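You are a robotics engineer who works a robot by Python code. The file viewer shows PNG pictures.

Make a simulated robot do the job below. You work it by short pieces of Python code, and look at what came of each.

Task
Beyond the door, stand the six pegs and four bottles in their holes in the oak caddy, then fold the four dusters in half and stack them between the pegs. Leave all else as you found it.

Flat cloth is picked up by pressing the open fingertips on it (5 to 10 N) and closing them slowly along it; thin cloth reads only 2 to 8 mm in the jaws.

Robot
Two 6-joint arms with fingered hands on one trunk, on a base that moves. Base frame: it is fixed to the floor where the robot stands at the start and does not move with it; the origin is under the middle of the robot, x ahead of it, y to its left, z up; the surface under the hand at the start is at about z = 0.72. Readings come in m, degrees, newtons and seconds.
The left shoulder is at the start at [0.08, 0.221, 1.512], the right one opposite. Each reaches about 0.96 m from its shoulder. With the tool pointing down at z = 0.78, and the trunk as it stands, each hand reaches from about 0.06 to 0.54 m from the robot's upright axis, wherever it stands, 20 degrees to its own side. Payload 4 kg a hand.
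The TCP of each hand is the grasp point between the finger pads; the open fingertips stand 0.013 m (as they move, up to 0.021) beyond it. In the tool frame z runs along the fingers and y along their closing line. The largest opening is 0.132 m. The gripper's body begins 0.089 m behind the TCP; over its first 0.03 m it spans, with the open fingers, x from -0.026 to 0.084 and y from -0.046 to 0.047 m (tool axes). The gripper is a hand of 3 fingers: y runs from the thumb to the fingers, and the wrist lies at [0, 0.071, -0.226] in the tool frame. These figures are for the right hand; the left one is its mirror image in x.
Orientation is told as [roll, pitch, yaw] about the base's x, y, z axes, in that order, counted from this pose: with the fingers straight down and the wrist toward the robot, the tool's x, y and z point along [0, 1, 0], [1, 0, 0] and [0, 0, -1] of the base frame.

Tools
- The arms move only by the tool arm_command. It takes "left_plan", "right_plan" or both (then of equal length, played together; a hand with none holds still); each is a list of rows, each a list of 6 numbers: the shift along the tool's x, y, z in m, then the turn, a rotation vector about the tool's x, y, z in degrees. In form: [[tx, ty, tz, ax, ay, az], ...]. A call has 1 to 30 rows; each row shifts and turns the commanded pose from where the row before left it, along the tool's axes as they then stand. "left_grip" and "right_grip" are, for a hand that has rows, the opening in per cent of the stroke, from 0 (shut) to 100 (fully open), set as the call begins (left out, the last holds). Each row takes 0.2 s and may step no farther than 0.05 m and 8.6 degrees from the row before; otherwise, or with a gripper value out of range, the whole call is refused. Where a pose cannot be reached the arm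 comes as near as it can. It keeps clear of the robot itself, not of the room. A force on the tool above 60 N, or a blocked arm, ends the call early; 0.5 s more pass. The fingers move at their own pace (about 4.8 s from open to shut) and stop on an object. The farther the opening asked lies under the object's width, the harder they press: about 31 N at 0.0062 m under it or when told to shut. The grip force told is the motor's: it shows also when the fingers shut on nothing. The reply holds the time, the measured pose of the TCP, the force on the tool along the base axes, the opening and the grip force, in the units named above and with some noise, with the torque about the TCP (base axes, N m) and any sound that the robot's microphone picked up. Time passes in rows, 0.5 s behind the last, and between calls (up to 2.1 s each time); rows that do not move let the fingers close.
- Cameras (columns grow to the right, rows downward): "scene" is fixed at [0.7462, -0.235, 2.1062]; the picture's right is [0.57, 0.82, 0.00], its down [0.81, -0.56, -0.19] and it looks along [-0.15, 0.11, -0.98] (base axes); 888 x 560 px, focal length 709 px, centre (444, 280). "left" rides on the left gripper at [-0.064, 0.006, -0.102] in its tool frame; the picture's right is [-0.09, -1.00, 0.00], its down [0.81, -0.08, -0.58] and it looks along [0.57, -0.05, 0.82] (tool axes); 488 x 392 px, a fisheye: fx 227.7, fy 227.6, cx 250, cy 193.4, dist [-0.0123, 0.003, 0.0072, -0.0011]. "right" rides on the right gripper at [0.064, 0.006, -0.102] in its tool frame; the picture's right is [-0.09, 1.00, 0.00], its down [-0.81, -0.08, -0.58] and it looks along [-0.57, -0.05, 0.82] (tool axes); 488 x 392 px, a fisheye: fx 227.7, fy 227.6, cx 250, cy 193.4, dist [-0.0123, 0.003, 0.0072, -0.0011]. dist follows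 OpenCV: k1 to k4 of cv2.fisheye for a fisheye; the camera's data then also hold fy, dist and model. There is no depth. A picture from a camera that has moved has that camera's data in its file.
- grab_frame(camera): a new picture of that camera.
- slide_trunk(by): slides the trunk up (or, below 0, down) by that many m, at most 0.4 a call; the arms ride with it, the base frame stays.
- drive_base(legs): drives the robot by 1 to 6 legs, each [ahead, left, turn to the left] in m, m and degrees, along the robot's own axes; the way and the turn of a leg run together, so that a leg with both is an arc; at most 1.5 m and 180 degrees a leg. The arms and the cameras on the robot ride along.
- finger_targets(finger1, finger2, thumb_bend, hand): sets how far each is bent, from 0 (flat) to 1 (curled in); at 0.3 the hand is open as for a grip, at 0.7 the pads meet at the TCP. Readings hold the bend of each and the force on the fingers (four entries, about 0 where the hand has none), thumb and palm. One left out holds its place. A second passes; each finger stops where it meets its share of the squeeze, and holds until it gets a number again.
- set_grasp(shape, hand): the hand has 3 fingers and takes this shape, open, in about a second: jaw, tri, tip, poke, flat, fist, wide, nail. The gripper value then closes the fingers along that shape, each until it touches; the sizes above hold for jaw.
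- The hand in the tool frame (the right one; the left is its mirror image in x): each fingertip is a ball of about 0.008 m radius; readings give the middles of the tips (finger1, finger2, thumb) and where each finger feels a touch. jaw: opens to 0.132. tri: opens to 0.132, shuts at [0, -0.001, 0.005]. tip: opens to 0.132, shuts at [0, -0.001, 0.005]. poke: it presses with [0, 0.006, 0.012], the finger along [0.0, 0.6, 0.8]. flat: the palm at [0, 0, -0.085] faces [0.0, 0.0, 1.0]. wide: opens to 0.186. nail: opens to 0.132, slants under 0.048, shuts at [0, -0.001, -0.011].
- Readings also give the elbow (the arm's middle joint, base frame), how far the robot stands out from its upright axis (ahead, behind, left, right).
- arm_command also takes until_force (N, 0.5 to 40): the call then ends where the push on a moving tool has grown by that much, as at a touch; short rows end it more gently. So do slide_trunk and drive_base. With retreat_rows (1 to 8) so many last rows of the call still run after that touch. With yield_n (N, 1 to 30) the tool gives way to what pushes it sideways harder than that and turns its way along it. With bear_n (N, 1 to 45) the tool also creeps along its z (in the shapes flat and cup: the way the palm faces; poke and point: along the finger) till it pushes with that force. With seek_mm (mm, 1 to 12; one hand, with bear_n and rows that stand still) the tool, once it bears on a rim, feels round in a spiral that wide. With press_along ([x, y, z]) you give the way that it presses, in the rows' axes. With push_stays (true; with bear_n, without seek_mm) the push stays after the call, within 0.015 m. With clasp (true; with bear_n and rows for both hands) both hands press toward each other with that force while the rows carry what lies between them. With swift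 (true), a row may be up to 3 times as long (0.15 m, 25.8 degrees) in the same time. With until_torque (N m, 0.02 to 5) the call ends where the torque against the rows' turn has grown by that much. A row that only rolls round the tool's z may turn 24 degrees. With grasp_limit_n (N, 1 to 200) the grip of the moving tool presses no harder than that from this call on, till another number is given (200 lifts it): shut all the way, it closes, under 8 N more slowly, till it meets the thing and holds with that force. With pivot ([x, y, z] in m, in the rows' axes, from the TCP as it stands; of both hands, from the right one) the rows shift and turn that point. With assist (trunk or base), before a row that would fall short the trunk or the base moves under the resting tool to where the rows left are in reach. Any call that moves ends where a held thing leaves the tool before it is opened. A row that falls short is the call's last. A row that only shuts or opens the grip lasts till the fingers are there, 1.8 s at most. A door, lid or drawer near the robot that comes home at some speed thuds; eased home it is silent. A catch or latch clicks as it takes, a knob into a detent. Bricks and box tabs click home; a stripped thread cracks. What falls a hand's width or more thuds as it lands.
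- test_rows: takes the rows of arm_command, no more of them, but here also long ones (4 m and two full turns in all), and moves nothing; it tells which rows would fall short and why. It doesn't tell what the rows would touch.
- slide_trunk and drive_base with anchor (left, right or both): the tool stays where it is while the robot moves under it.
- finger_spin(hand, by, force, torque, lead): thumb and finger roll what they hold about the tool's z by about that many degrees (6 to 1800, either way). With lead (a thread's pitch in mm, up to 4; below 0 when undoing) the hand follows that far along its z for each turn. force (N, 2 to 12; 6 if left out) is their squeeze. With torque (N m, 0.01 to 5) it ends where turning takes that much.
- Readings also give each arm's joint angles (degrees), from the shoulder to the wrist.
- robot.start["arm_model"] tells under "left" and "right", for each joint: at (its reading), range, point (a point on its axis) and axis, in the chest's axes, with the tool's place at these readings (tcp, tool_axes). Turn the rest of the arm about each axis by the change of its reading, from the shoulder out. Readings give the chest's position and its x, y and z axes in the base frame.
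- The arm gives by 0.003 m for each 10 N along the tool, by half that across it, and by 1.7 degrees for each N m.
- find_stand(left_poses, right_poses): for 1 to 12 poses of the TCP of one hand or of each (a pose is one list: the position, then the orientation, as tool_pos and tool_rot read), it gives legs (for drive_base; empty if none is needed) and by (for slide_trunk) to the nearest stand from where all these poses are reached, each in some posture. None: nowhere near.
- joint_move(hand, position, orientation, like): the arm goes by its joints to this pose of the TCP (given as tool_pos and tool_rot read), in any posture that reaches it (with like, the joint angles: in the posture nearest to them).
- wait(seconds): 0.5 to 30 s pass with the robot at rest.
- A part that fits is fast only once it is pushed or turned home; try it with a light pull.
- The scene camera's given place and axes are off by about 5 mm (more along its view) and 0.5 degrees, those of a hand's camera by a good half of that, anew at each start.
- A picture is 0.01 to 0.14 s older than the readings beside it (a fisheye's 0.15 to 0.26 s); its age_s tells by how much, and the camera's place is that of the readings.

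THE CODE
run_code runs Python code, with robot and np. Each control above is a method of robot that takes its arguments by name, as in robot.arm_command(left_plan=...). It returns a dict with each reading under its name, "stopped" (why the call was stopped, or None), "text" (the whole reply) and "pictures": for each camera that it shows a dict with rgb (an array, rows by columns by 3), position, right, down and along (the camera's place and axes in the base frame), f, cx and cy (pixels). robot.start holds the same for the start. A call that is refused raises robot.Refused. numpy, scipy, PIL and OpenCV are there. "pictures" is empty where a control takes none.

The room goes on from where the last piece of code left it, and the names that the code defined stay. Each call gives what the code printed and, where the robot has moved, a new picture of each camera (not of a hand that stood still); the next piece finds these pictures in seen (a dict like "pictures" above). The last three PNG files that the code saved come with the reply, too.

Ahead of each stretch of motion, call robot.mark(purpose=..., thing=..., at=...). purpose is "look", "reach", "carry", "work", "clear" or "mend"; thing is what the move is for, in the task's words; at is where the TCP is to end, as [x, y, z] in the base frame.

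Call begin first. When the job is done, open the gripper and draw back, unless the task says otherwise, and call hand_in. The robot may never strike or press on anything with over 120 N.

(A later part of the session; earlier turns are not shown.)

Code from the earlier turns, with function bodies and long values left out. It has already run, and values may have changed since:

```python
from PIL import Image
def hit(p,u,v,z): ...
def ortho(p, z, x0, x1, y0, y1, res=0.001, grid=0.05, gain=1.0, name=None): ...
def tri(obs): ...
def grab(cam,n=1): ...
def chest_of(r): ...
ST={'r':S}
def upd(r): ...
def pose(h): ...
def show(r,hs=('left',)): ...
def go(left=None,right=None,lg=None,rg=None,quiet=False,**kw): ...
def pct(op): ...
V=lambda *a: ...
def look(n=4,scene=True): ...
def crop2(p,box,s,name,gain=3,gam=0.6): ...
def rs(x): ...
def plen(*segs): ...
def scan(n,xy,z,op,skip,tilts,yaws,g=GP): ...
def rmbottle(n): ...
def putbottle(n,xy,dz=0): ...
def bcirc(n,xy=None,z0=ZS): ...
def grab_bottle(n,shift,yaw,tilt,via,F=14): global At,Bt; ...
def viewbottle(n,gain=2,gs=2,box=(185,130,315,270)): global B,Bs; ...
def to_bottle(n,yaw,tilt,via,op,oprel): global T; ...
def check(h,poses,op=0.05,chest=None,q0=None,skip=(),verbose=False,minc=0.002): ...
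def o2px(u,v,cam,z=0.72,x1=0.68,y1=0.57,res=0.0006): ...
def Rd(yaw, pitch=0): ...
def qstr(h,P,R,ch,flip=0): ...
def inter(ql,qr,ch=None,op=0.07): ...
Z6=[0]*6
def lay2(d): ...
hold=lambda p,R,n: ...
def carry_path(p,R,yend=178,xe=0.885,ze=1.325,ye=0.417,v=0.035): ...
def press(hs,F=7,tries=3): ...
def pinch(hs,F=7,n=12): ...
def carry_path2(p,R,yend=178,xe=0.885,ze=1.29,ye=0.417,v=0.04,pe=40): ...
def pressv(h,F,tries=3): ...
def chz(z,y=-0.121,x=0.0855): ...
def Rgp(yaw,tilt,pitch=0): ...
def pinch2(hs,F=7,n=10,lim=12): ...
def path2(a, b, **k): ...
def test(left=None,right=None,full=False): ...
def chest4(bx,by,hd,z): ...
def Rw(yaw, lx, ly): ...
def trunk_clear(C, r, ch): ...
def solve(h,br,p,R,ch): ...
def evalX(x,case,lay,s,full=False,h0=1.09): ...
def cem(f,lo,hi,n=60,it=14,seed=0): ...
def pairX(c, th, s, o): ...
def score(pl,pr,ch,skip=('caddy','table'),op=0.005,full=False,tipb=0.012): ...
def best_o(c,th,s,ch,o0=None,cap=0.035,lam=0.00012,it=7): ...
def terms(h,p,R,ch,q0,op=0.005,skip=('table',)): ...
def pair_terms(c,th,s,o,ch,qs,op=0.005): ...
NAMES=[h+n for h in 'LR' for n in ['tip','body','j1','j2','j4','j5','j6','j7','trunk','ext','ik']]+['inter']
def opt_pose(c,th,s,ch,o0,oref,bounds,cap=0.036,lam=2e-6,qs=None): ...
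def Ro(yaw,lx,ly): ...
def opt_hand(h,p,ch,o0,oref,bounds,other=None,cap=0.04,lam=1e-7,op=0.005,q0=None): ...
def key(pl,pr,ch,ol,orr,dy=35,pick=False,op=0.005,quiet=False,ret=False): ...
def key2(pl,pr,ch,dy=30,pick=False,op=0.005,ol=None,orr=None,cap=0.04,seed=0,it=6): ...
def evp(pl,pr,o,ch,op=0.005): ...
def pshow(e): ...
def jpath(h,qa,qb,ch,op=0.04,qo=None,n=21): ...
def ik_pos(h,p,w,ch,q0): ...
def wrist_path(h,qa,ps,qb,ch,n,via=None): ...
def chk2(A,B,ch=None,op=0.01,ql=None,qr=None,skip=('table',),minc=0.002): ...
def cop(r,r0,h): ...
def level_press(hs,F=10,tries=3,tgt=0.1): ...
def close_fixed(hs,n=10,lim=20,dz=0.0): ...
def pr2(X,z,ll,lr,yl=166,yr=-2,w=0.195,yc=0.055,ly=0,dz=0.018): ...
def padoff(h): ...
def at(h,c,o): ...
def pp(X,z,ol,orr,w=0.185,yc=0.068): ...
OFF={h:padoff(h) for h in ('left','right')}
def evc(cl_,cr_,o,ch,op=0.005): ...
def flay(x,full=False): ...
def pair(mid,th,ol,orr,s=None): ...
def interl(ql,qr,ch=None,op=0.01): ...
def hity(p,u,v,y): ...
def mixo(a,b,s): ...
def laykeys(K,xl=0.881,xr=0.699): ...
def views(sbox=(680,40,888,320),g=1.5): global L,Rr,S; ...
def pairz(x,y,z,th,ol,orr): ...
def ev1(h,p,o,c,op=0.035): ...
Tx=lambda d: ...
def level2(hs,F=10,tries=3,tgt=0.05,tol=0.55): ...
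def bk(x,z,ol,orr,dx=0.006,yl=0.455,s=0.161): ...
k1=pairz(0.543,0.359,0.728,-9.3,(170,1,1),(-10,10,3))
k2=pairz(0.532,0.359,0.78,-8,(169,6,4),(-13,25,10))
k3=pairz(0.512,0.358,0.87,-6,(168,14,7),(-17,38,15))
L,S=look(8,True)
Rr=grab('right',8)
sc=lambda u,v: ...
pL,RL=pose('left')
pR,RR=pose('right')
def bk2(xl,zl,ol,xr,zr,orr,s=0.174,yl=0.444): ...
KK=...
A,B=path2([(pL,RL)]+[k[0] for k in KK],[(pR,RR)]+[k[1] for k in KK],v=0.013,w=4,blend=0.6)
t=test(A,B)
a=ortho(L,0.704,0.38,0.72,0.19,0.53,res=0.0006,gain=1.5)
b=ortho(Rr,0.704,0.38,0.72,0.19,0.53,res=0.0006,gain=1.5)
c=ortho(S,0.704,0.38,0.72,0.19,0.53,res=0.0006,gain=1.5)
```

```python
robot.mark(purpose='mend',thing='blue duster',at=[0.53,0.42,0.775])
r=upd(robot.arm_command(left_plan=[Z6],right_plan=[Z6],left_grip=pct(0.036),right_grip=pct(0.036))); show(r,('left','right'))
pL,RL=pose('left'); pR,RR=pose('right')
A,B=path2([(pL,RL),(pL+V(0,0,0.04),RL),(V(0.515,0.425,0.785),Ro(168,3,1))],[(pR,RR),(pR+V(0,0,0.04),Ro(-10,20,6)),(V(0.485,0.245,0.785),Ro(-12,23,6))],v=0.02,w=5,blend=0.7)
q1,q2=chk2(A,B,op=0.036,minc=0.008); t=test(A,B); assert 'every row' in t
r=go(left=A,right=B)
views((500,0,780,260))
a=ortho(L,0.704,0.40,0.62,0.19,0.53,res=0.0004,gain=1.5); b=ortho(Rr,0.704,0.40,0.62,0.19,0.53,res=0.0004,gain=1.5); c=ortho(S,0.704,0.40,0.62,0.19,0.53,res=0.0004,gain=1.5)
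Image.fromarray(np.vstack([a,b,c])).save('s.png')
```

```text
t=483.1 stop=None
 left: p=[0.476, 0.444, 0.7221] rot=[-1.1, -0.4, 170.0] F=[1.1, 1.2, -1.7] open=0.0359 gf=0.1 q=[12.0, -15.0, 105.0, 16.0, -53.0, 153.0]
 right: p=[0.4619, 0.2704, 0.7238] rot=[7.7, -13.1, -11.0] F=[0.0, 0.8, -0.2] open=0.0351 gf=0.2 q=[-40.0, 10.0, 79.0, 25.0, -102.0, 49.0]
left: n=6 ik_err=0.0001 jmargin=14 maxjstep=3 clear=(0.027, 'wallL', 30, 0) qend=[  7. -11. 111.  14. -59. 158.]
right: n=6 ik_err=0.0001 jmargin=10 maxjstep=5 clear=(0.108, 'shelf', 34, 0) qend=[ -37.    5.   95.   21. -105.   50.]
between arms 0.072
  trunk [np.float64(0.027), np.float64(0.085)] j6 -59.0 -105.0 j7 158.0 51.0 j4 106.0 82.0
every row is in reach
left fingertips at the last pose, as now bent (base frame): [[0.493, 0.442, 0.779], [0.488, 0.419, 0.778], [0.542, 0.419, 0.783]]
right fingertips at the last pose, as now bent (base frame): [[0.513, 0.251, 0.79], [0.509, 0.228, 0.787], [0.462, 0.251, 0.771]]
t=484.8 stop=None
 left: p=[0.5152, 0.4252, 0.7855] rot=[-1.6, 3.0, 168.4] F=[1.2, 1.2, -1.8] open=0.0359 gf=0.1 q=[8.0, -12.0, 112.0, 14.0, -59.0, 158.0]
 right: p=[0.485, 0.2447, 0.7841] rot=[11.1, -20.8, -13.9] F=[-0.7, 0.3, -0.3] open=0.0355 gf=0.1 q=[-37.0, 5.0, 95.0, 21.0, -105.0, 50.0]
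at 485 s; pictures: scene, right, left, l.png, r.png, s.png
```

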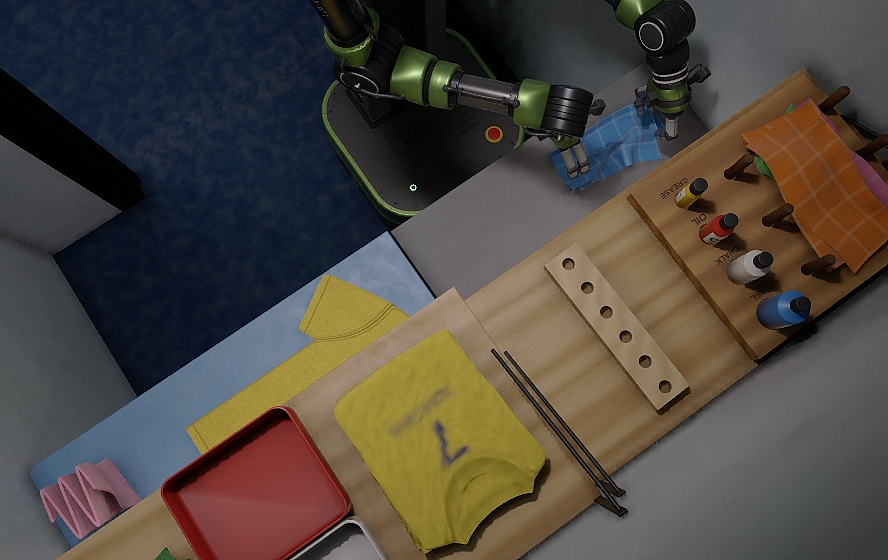

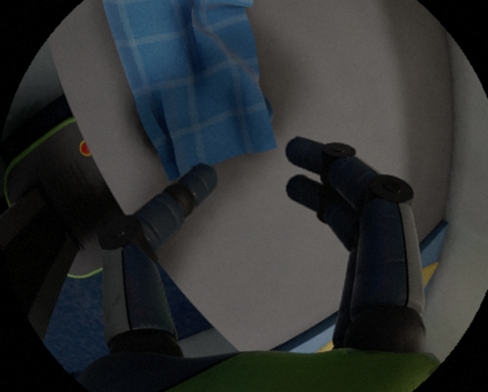

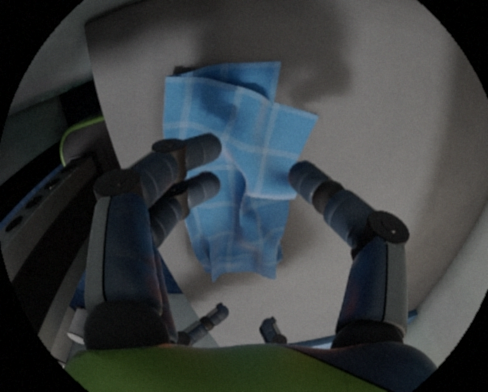

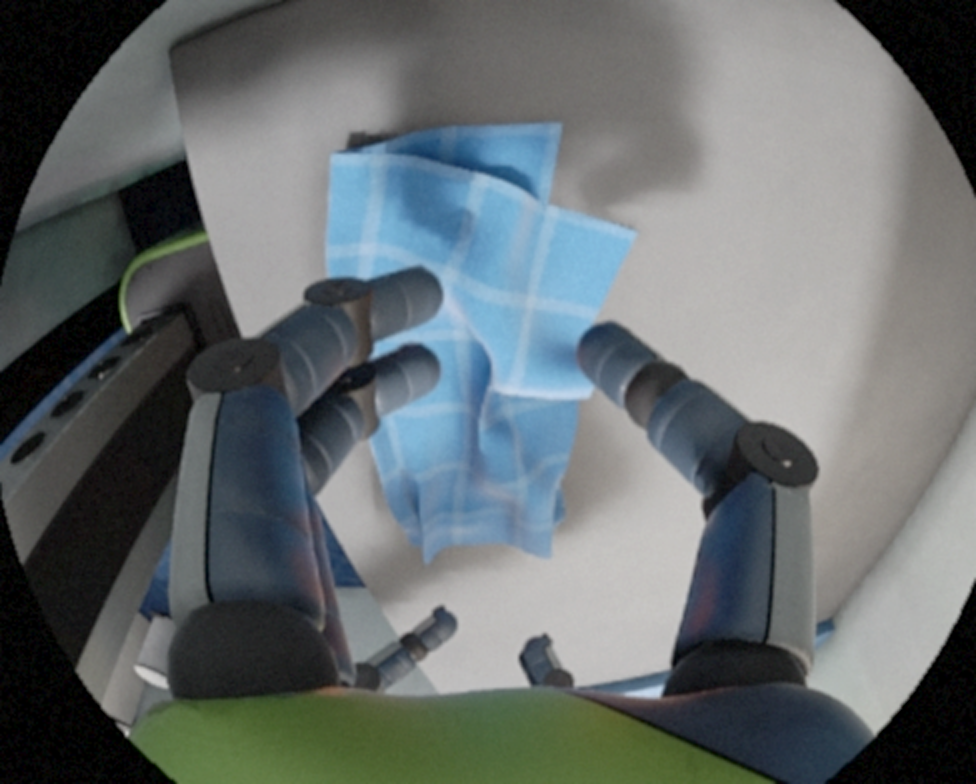

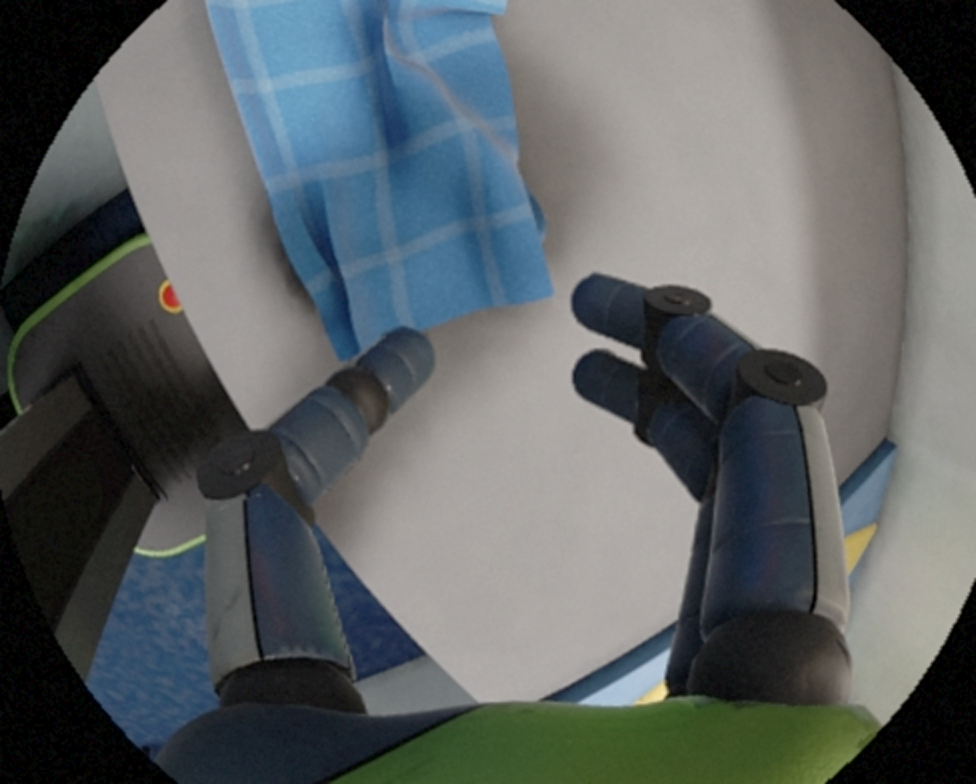

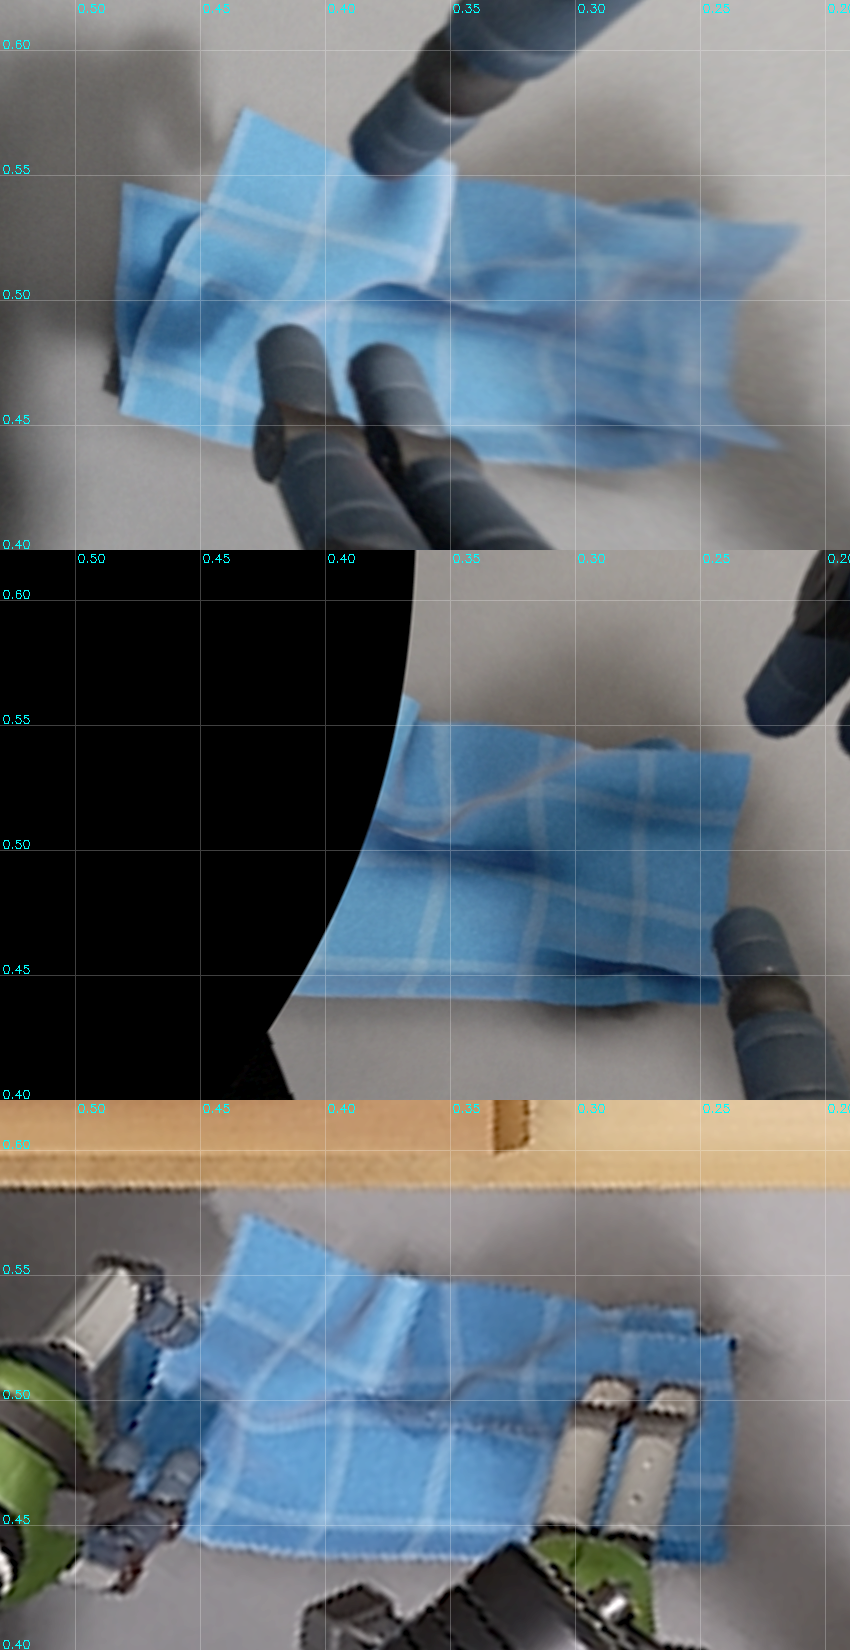

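```python
robot.mark(purpose='mend',thing='blue duster',at=[0.537,0.417,0.716])
pL,RL=pose('left'); pR,RR=pose('right')
tL=V(0.537,0.417,0.7195); tR=V(0.500,0.2435,0.7195)
WL=[(pL,RL),(tL+V(0,0,0.028),Ro(161,0,0)),(tL,Ro(160,0,0)@Tx(-0.6))]
WR=[(pR,RR),(tR+V(-0.002,0,0.028),Ro(-9,9,2)),(tR,Ro(-8,0,0)@Tx(-0.6))]
A,B=path2(WL,WR,v=0.016,w=5,blend=0.5)
q1,q2=chk2(A,B,op=0.036,minc=0.008); t=test(A,B); assert 'every row' in t
r=go(left=A,right=B); assert r['stopped'] is None
ok=level2(('left','right'),9,tries=3,tgt=-0.05); print(ok)
L,S=look(4,True); Rr=grab('right',4)
crop2(L,(0,0,488,392),2,'l.png',gain=1.6,gam=0.7)
crop2(Rr,(0,0,488,392),2,'r.png',gain=1.6,gam=0.7)
```

```text
left: n=6 ik_err=0.0001 jmargin=15 maxjstep=4 clear=(0.047, 'wallL', 30, 0) qend=[  7.  -5.  95.  20. -55. 146.]
right: n=6 ik_err=0.0000 jmargin=3 maxjstep=9 clear=(0.033, 'shelf', 34, 4) qend=[ -32.   24.   57.   26. -111.   43.]
between arms 0.061
  trunk [np.float64(0.044), np.float64(0.092)] j6 -59.0 -112.0 j7 157.0 49.0 j4 95.0 57.0
every row is in reach
left fingertips at the last pose, as now bent (base frame): [[0.517, 0.437, 0.714], [0.509, 0.414, 0.714], [0.562, 0.407, 0.715]]
right fingertips at the last pose, as now bent (base frame): [[0.528, 0.252, 0.714], [0.525, 0.228, 0.715], [0.474, 0.247, 0.715]]
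t=487.4 stop=None
 left: p=[0.5381, 0.4164, 0.7195] rot=[0.0, -0.4, 159.9] F=[1.8, 0.9, -1.1] open=0.0359 gf=0.1 q=[8.0, -6.0, 96.0, 21.0, -55.0, 146.0]
 right: p=[0.5009, 0.2441, 0.7201] rot=[-0.2, -1.1, -8.1] F=[-0.4, 0.4, -0.6] open=0.0355 gf=0.0 q=[-33.0, 24.0, 58.0, 26.0, -111.0, 44.0]
0 left F 12.1 share 0.04 x 0.001 z 0.7153 [0.7109, 0.7101, 0.7114]
0 right F 11.5 share -0.83 x 0.0012 z 0.7161 [0.7119, 0.7117, 0.7112]
1 left F 10.3 share 0.33 x 0.0044 z 0.7159 [0.7114, 0.7107, 0.7108]
1 right F 8.5 share -0.69 x 0.0025 z 0.716 [0.7113, 0.7113, 0.7113]
2 left F 9.1 share 0.26 x -0.0019 z 0.7155 [0.7111, 0.7111, 0.7109]
2 right F 10.4 share -0.96 x -0.0008 z 0.7156 [0.7104, 0.7105, 0.7119]
False
at 491 s; pictures: scene, right, left, l.png, r.png
```

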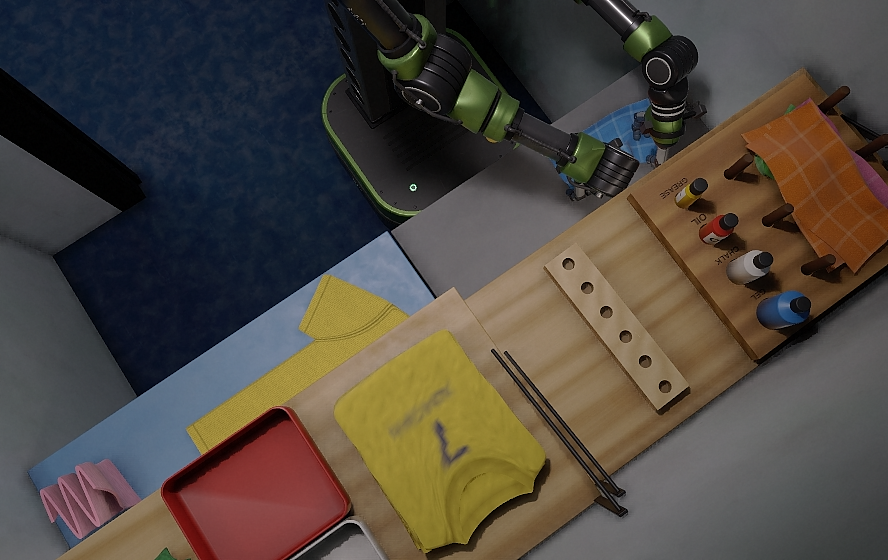

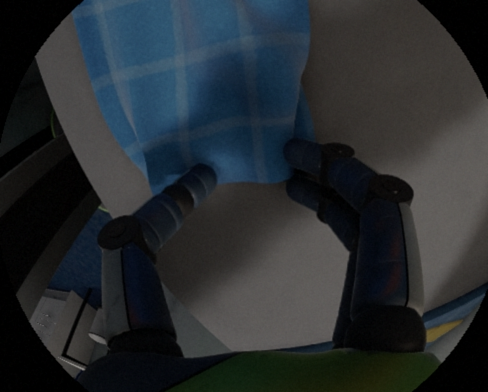

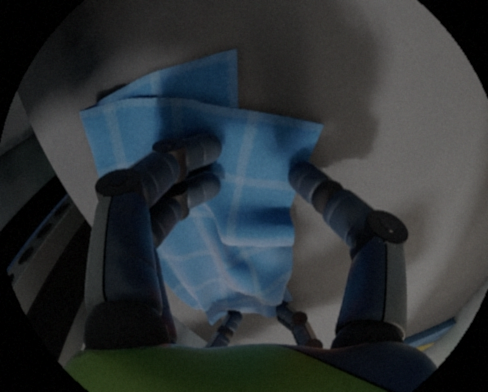

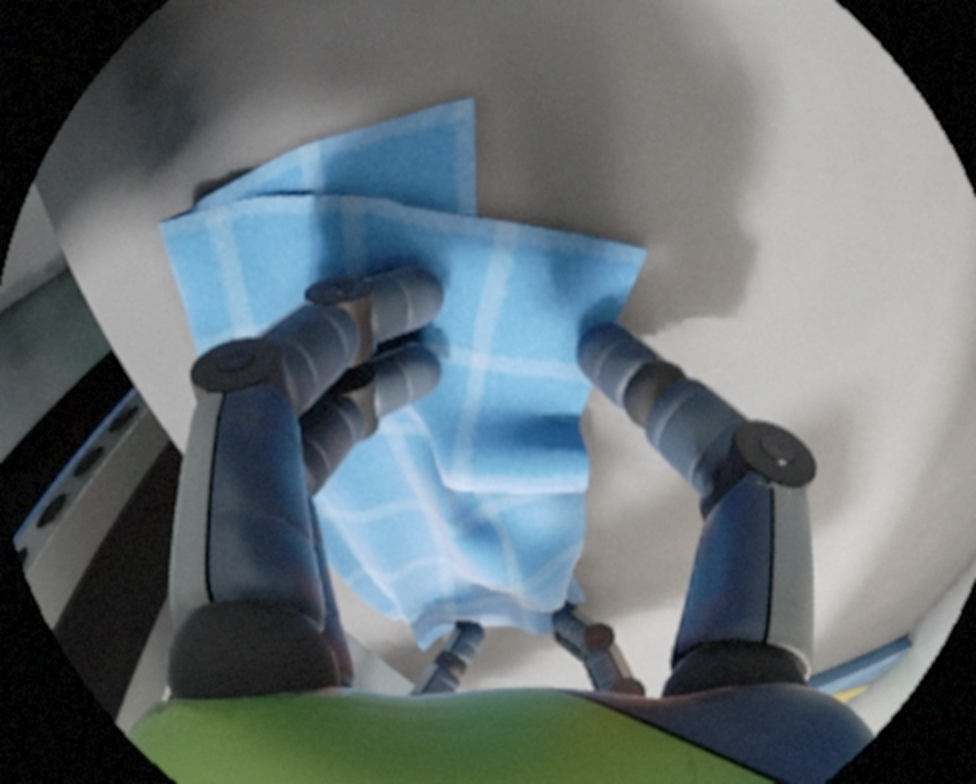

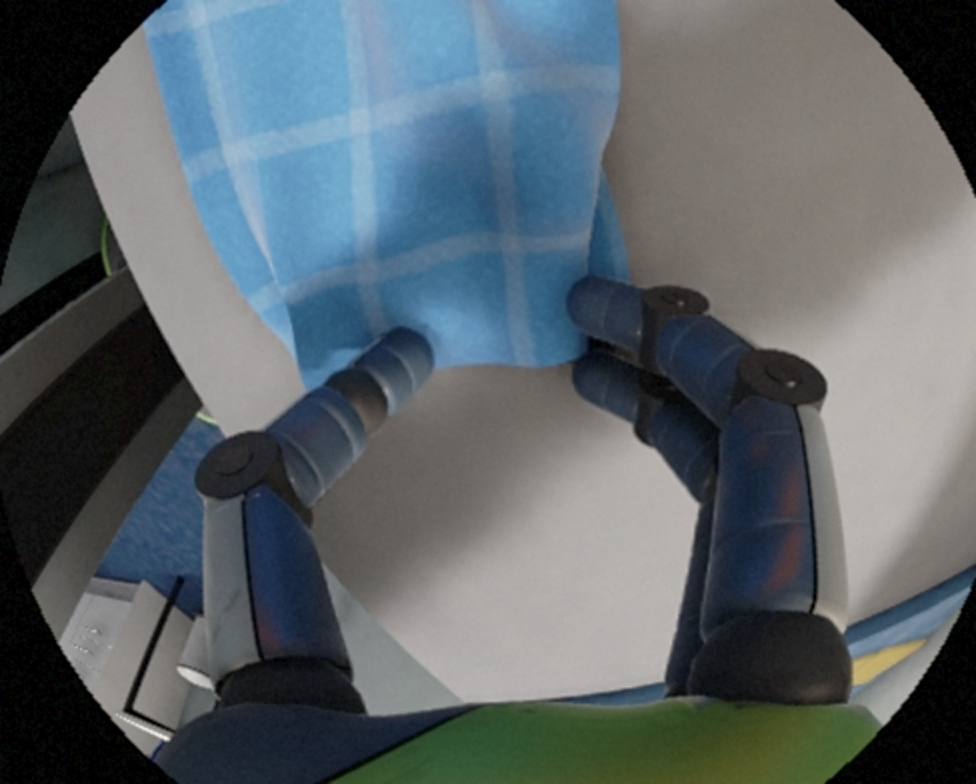

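```python
r=close_fixed(('left','right'),n=8,lim=20,dz=0.0015)
L,S=look(4,True); Rr=grab('right',4)
crop2(L,(0,0,488,392),2,'l.png',gain=1.6,gam=0.7)
crop2(Rr,(0,0,488,392),2,'r.png',gain=1.6,gam=0.7)
for h in ('left','right'):
    OFF[h]=padoff(h); p,R=pose(h); print(h,OFF[h],p+R@OFF[h])
```

```text
t=494.3 stop=None
 left: p=[0.5378, 0.4165, 0.713] rot=[-0.1, -0.4, 160.0] F=[1.2, 1.7, 4.4] open=0.0082 gf=19.4 q=[8.0, -5.0, 94.0, 21.0, -54.0, 146.0]
 right: p=[0.5004, 0.244, 0.7123] rot=[0.1, 0.6, -7.9] F=[0.4, -1.0, 3.9] open=0.007 gf=20.3 q=[-32.0, 25.0, 54.0, 27.0, -110.0, 42.0]
[[-0.0125, 0.0077, 0.0034], [0.0121, 0.0089, 0.0022], [0.0, -0.0031, -0.0004]]
[[0.0124, 0.0063, 0.0018], [-0.0121, -0.0049, 0.0027], [-0.0002, -0.0089, 0.0]]
left [-0.      0.0026  0.0012] [0.5353497  0.41739406 0.71181818]
right [-0.       -0.0041    0.001125] [0.49632773 0.24456706 0.711218  ]
at 494 s; pictures: scene, right, left, l.png, r.png
```

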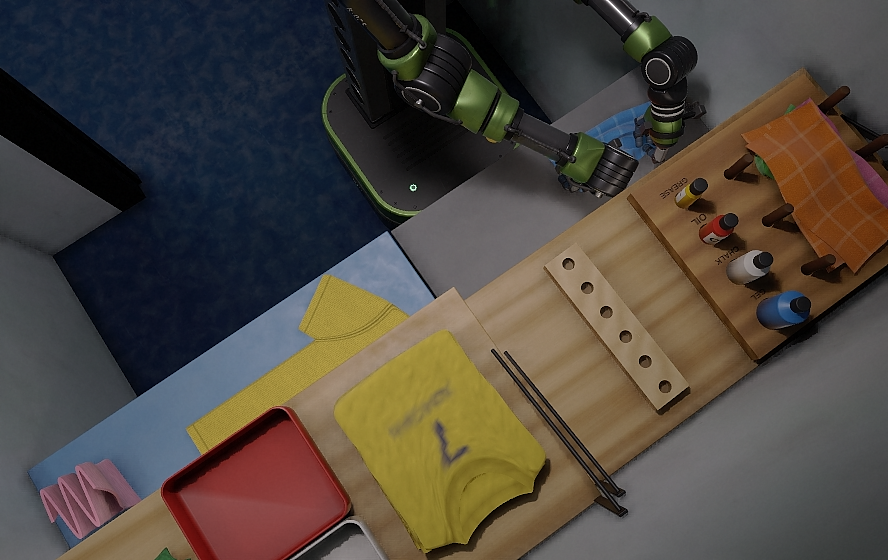

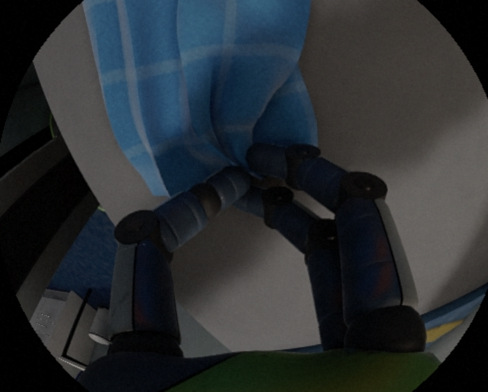

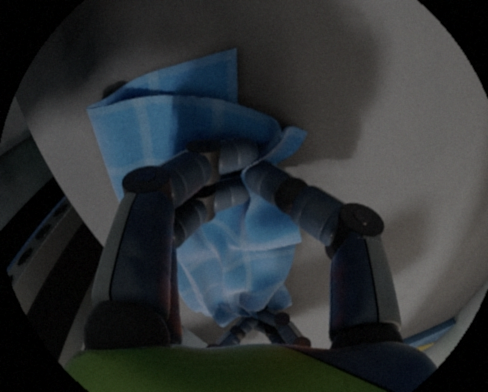

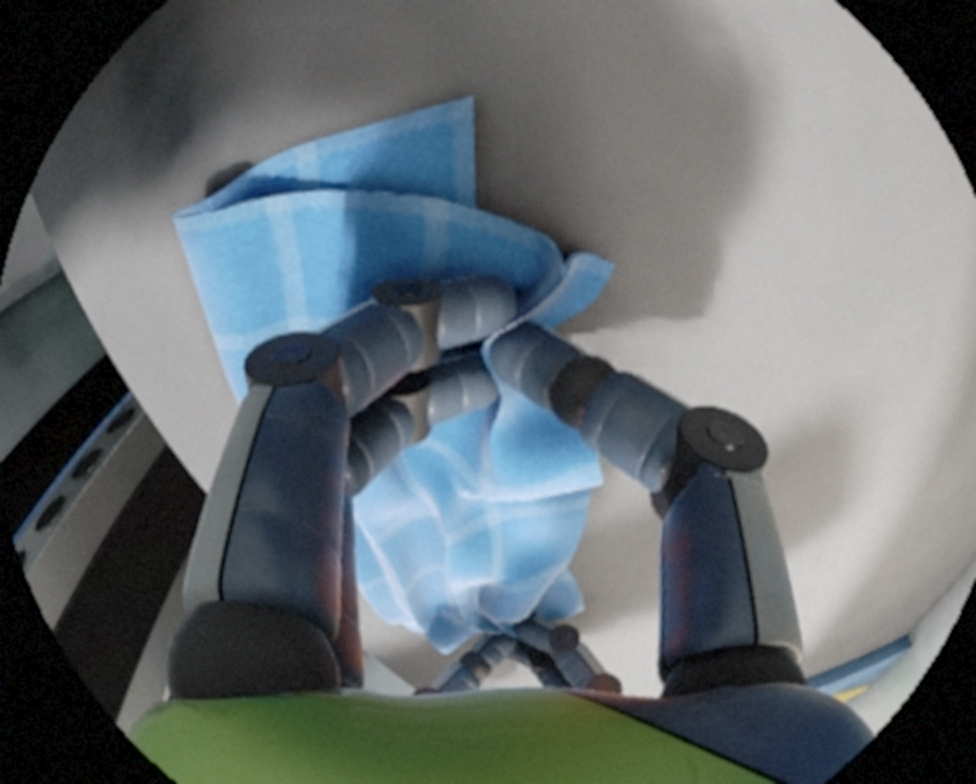

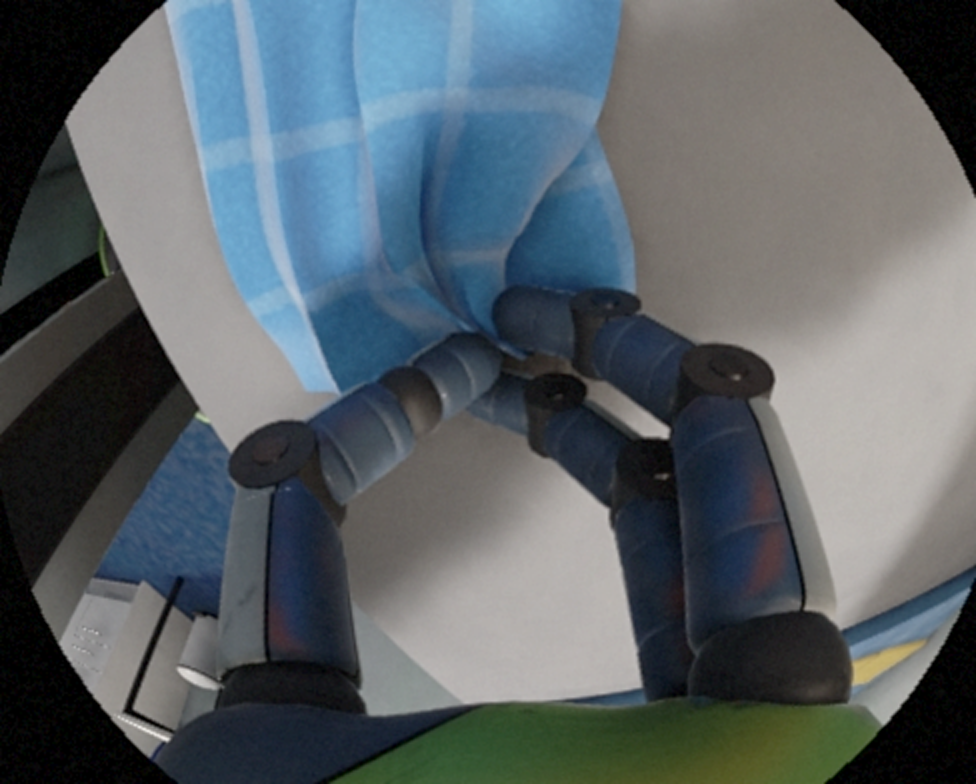

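```python
pL,RL=pose('left'); pR,RR=pose('right')
def bk3(xl,yl,ol,xr,orr,z,s):
    dy=np.sqrt(s**2-(xl-xr)**2)
    return at('left',V(xl,yl,z),ol),at('right',V(xr,yl-dy,z),orr)
KK=[bk3(0.535,0.42,(160,1,0),0.497,(-8,10,3),0.73,0.18),
    bk3(0.527,0.432,(163,8,2),0.503,(-10,28,9),0.79,0.19),
    bk3(0.525,0.438,(166,15,4),0.512,(-13,39,13),0.87,0.195),
    bk3(0.54,0.44,(167,21,5),0.533,(-14,45,15),0.94,0.197),
    bk3(0.573,0.44,(167,24,5),0.568,(-14,46,15),0.938,0.197)]
A,B=path2([(pL,RL)]+[k[0] for k in KK],[(pR,RR)]+[k[1] for k in KK],v=0.018,w=5,blend=0.6)
q1,q2=chk2(A,B,op=0.01,minc=0.008); t=test(A,B); assert 'every row' in t
K2=[bk3(0.565,0.44,(167,22,5),0.56,(-14,44,15),0.905,0.197),bk3(0.53,0.44,(167,16,5),0.525,(-13,39,13),0.86,0.197),bk3(0.465,0.44,(168,4,5),0.46,(-12,30,10),0.79,0.197),bk3(0.405,0.44,(168,-8,5),0.40,(-12,22,8),0.722,0.197)]
A2,B2=path2([A[-1]]+[k[0] for k in K2],[B[-1]]+[k[1] for k in K2],v=0.016,w=5,blend=0.6)
_=chk2(A2,B2,op=0.01,ql=q1[-1],qr=q2[-1],minc=None)
r=go(left=A,right=B)
views((500,0,780,260))
```

```text
left: n=18 ik_err=0.0001 jmargin=15 maxjstep=4 clear=(0.016, 'shelf', 19, 17) qend=[  8.  -9. 128.  14. -58. 155.]
right: n=18 ik_err=0.0000 jmargin=5 maxjstep=8 clear=(0.037, 'shelf', 34, 0) qend=[ -32.    6.  114.   17. -103.   44.]
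between arms 0.063
  trunk [np.float64(0.031), np.float64(0.072)] j6 -62.0 -110.0 j7 155.0 47.0 j4 94.0 58.0
every row is in reach
left fingertips at the last pose, as now bent (base frame): [[0.572, 0.453, 0.934], [0.565, 0.43, 0.93], [0.578, 0.438, 0.939]]
right fingertips at the last pose, as now bent (base frame): [[0.576, 0.251, 0.947], [0.567, 0.232, 0.93], [0.563, 0.244, 0.934]]
left: n=19 ik_err=0.0001 jmargin=16 maxjstep=2 clear=(0.02, 'shelf', 19, 0) qend=[  9. -21. 110.   9. -59. 156.]
right: n=19 ik_err=0.0001 jmargin=13 maxjstep=1 clear=(0.048, 'shelf', 3, 0) qend=[-43.  -5.  96.  23. -94.  52.]
between arms 0.097
  trunk [np.float64(0.022), np.float64(0.062)] j6 -59.0 -102.0 j7 156.0 52.0 j4 110.0 96.0
t=498.5 stop=None
 left: p=[0.5747, 0.4387, 0.9379] rot=[-10.8, 22.1, 164.7] F=[2.2, 1.7, -0.9] open=0.0043 gf=20.6 q=[8.0, -10.0, 129.0, 15.0, -57.0, 154.0]
 right: p=[0.5692, 0.2416, 0.9394] rot=[30.9, -39.6, -25.3] F=[-1.7, 0.1, 0.1] open=0.0062 gf=20.1 q=[-33.0, 6.0, 115.0, 16.0, -102.0, 44.0]
at 499 s; pictures: scene, right, left, s.png, l.png, r.png
```

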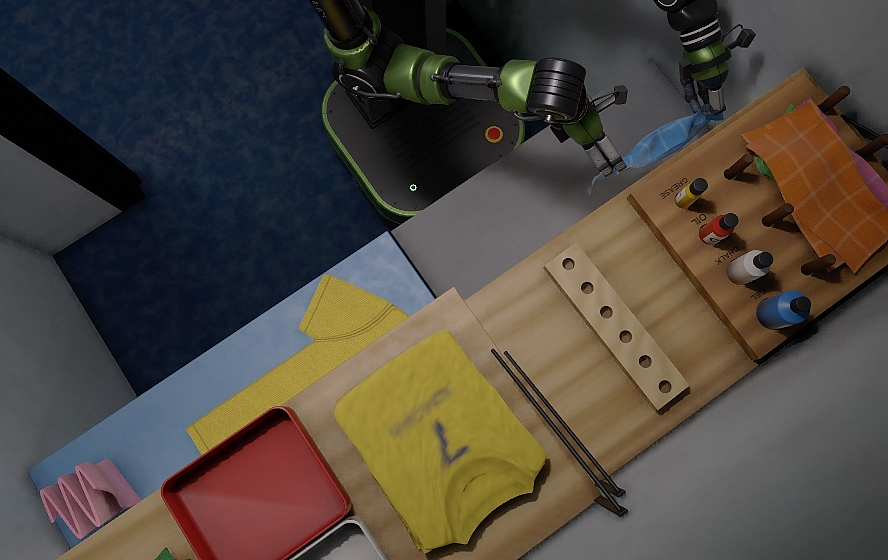

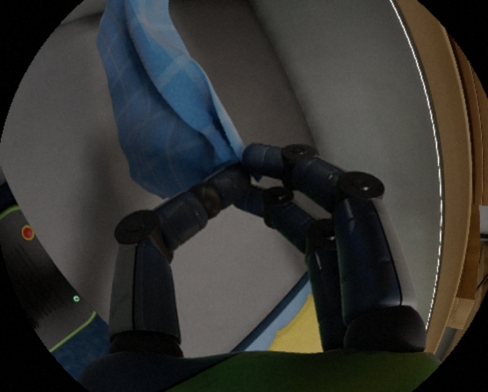

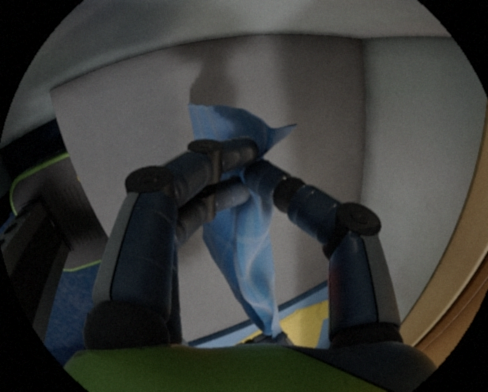

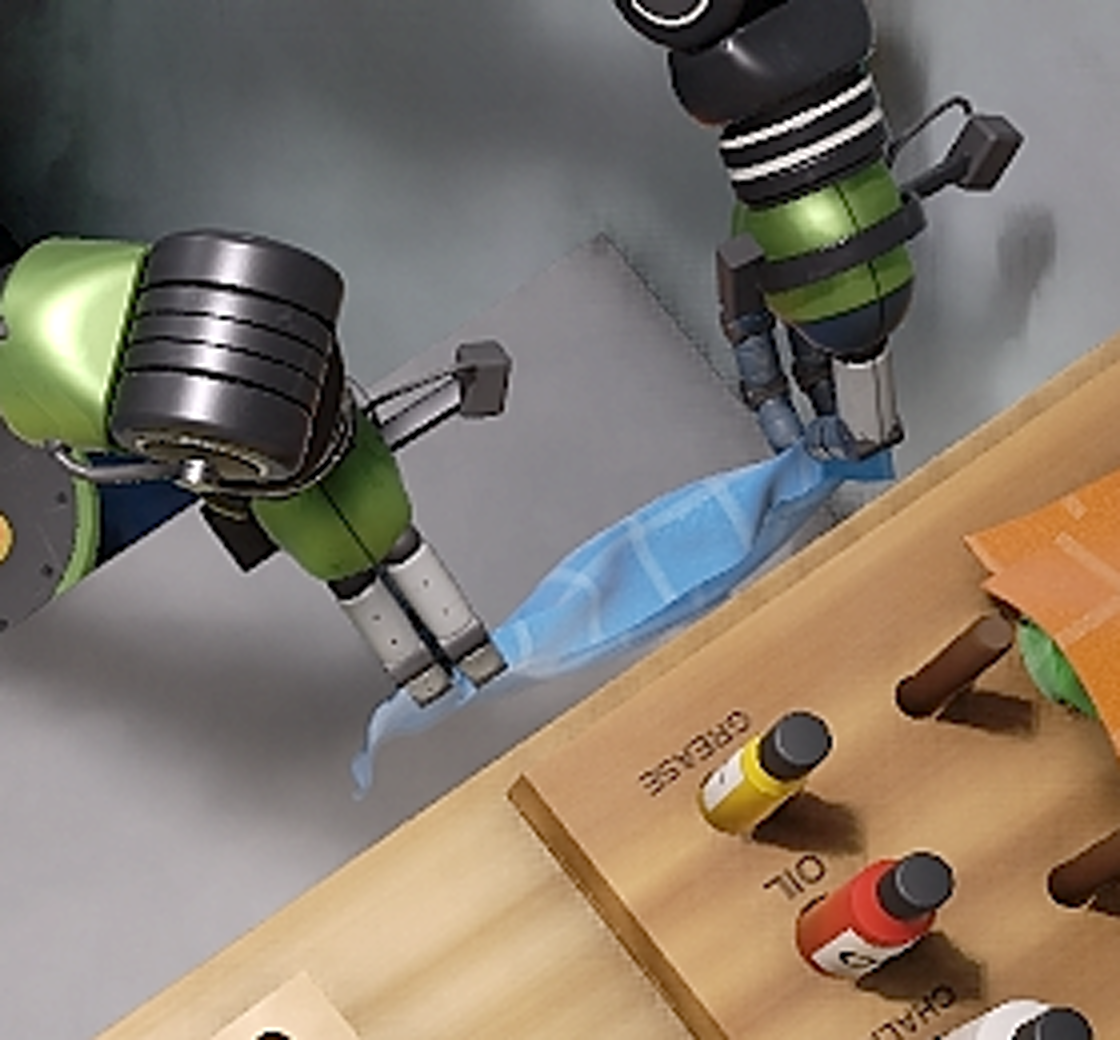

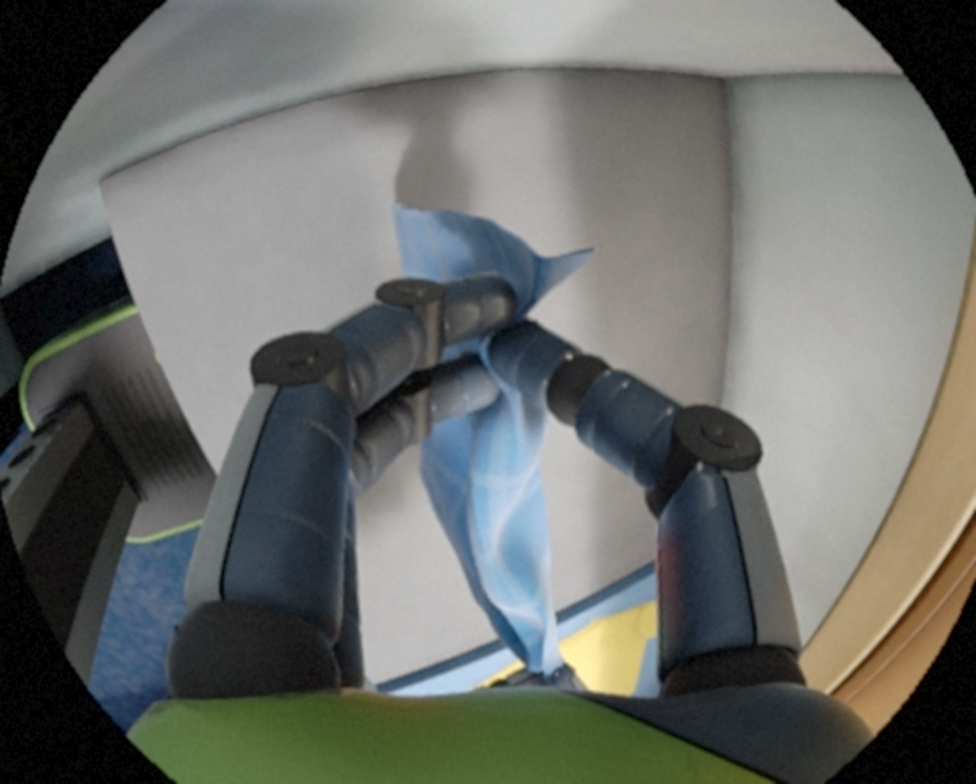

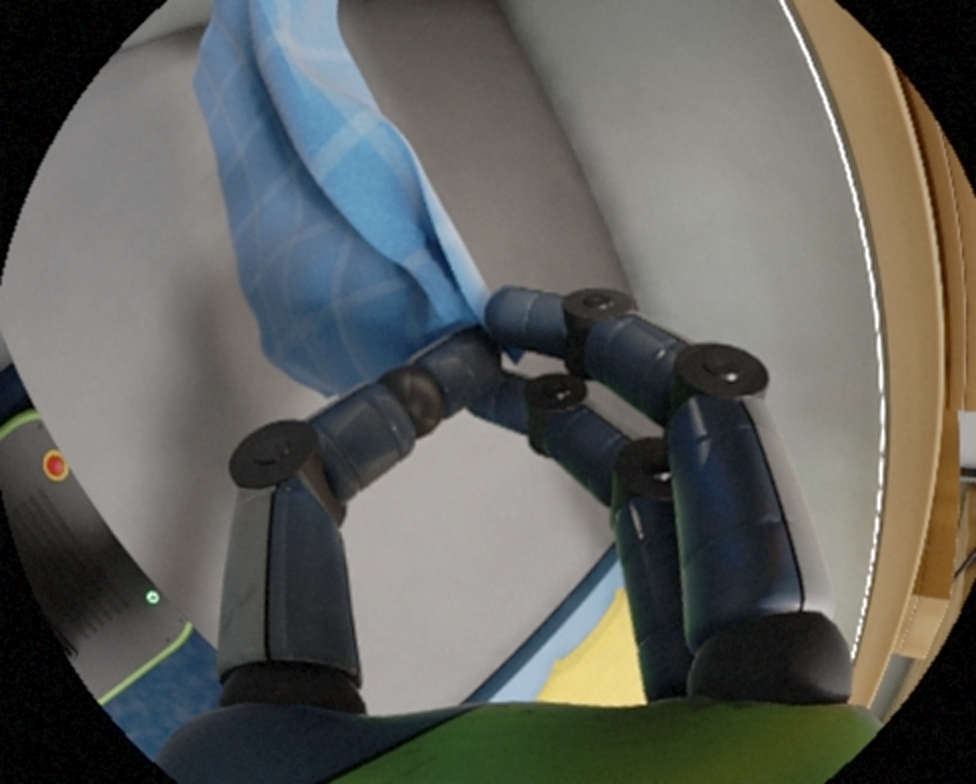

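```python
X,e=tri([(L,395/2,205/2),(Rr,195/2,80/2)]); print('bottom left',X.round(3),e)
for b_ in [(265,357),(330,395),(245,300)]:
    for a_ in [(360,795),(352,770),(372,715)]:
        X,e=tri([(S,a_[0]/4+500,a_[1]/4),(Rr,b_[0]/2,b_[1]/2)]); print(a_,b_,X.round(3),e)
print([hit(L,420/2,465/2,z).round(3) for z in (0.71,0.73)],[hit(Rr,265/2,357/2,z).round(3) for z in (0.71,0.73)])
for h in ('left','right'): OFF[h]=padoff(h)
pL,RL=pose('left'); pR,RR=pose('right'); print(pL+RL@OFF['left'],pR+RR@OFF['right'])
ch=chest_of(ST['r'])
for cz in (1.36,1.40,1.43):
    c=(V(ch[0][0],ch[0][1],cz),ch[1])
    for x in (0.45,0.47):
        s=f'{cz} {x}: '
        for h,p,yws in (('left',V(x,0.44,0.715),(165,170)),('right',V(x,0.265,0.715),(-5,-12))):
            for yw in yws:
                e=ev1(h,p,(yw,0,0),c)
                if e is None: s+=f'[{yw} none] '; continue
                k=np.argsort(e[3])[:2]; s+=f'[{yw} '+','.join(f'{NAMES[i][1:]}:{e[3][i]:.3f}' for i in k)+'] '
        print(s)
```

```text
bottom left [0.581 0.468 0.753] [array([-3.4,  0.5]), array([ 3. , -1.1])]
(360, 795) (265, 357) [0.556 0.27  0.668] [array([-0., -0.]), array([ 0. , -0.1])]
(352, 770) (265, 357) [0.55  0.268 0.694] [array([1.8, 0.5]), array([-1. ,  2.4])]
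(372, 715) (265, 357) [0.541 0.27  0.759] [array([1.5, 0.4]), array([-1. ,  2.4])]
(360, 795) (330, 395) [0.568 0.234 0.768] [array([-1.2, -0.4]), array([ 0.8, -1.8])]
(352, 770) (330, 395) [0.561 0.234 0.785] [array([0.7, 0.2]), array([-0.5,  1.2])]
(372, 715) (330, 395) [0.551 0.242 0.831] [array([0.6, 0.2]), array([-0.5,  1.2])]
(360, 795) (245, 300) [0.56  0.309 0.603] [array([9.3, 0.3]), array([-2.3, 10.8])]
(352, 770) (245, 300) [0.553 0.303 0.641] [array([10.7,  0.2]), array([-2.7, 13.3])]
(372, 715) (245, 300) [0.544 0.298 0.718] [array([9. , 0.3]), array([-2.9, 13.2])]
[array([0.559, 0.243, 0.71 ]), array([0.557, 0.258, 0.73 ])] [array([0.55 , 0.271, 0.71 ]), array([0.548, 0.271, 0.73 ])]
[0.57362474 0.43948468 0.93471783] [0.56674613 0.24338477 0.93570871]
1.36 0.45: [165 trunk:0.028,body:0.030] [170 body:0.029,trunk:0.029] [-5 j6:0.010,body:0.072] [-12 j6:0.019,body:0.073] 
1.36 0.47: [165 body:0.030,trunk:0.035] [170 body:0.029,trunk:0.035] [-5 j6:0.013,body:0.056] [-12 j6:0.021,body:0.057] 
1.4 0.45: [165 body:0.030,trunk:0.030] [170 body:0.029,trunk:0.031] [-5 j6:0.036,body:0.072] [-12 j6:0.044,body:0.073] 
1.4 0.47: [165 body:0.030,trunk:0.039] [170 body:0.029,trunk:0.039] [-5 j6:0.041,body:0.056] [-12 j6:0.048,body:0.057] 
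1.43 0.45: [165 body:0.030,trunk:0.033] [170 body:0.029,trunk:0.034] [-5 ext:0.053,j6:0.060] [-12 ext:0.058,j6:0.066] 
1.43 0.47: [165 body:0.030,trunk:0.043] [170 body:0.029,trunk:0.043] [-5 ext:0.036,body:0.056] [-12 ext:0.043,body:0.057]
at 499 s; pictures: none, as the robot has not moved
```

```python
K2=[bk3(0.47,0.44,(168,4,5),0.465,(-14,44,15),0.94,0.198),
    bk3(0.415,0.44,(168,-8,5),0.415,(-14,41,14),0.93,0.198),
    bk3(0.425,0.44,(168,-8,5),0.425,(-14,40,14),0.908,0.198),
    bk3(0.46,0.44,(168,-6,4),0.46,(-13,38,13),0.878,0.198),
    bk3(0.53,0.44,(168,-2,3),0.53,(-12,32,11),0.815,0.198),
    bk3(0.59,0.44,(168,2,2),0.59,(-11,27,9),0.755,0.198),
    bk3(0.622,0.44,(168,2,2),0.622,(-10,25,8),0.724,0.198)]
A,B=path2([(pL,RL)]+[k[0] for k in K2],[(pR,RR)]+[k[1] for k in K2],v=0.019,w=5,blend=0.7)
q1,q2=chk2(A,B,op=0.01,minc=0.008); t=test(A,B); assert 'every row' in t
robot.mark(purpose='mend',thing='blue duster',at=[0.622,0.44,0.726])
r=go(left=A,right=B)
views((500,0,780,260))
```

```text
left: n=25 ik_err=0.0000 jmargin=8 maxjstep=5 clear=(0.024, 'shelf', 19, 0) qend=[  7.   6.  83.  14. -49. 155.]
right: n=25 ik_err=0.0001 jmargin=10 maxjstep=7 clear=(0.009, 'shelf', 34, 23) qend=[-27.  25.  58.  19. -90.  32.]
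between arms 0.099
  trunk [np.float64(0.038), np.float64(0.061)] j6 -96.0 -105.0 j7 162.0 58.0 j4 83.0 58.0
every row is in reach
left fingertips at the last pose, as now bent (base frame): [[0.62, 0.453, 0.722], [0.613, 0.43, 0.722], [0.627, 0.439, 0.725]]
right fingertips at the last pose, as now bent (base frame): [[0.632, 0.251, 0.73], [0.621, 0.23, 0.721], [0.618, 0.242, 0.723]]
t=506.2 stop=None
 left: p=[0.6241, 0.4398, 0.7257] rot=[-2.4, 1.1, 168.0] F=[1.5, 1.2, -0.8] open=0.0043 gf=19.9 q=[7.0, 6.0, 83.0, 14.0, -50.0, 155.0]
 right: p=[0.6253, 0.2407, 0.7273] rot=[12.8, -23.0, -12.8] F=[-0.8, 0.5, -0.3] open=0.0062 gf=20.3 q=[-28.0, 24.0, 60.0, 19.0, -91.0, 33.0]
at 506 s; pictures: scene, right, left, s.png, l.png, r.png
```

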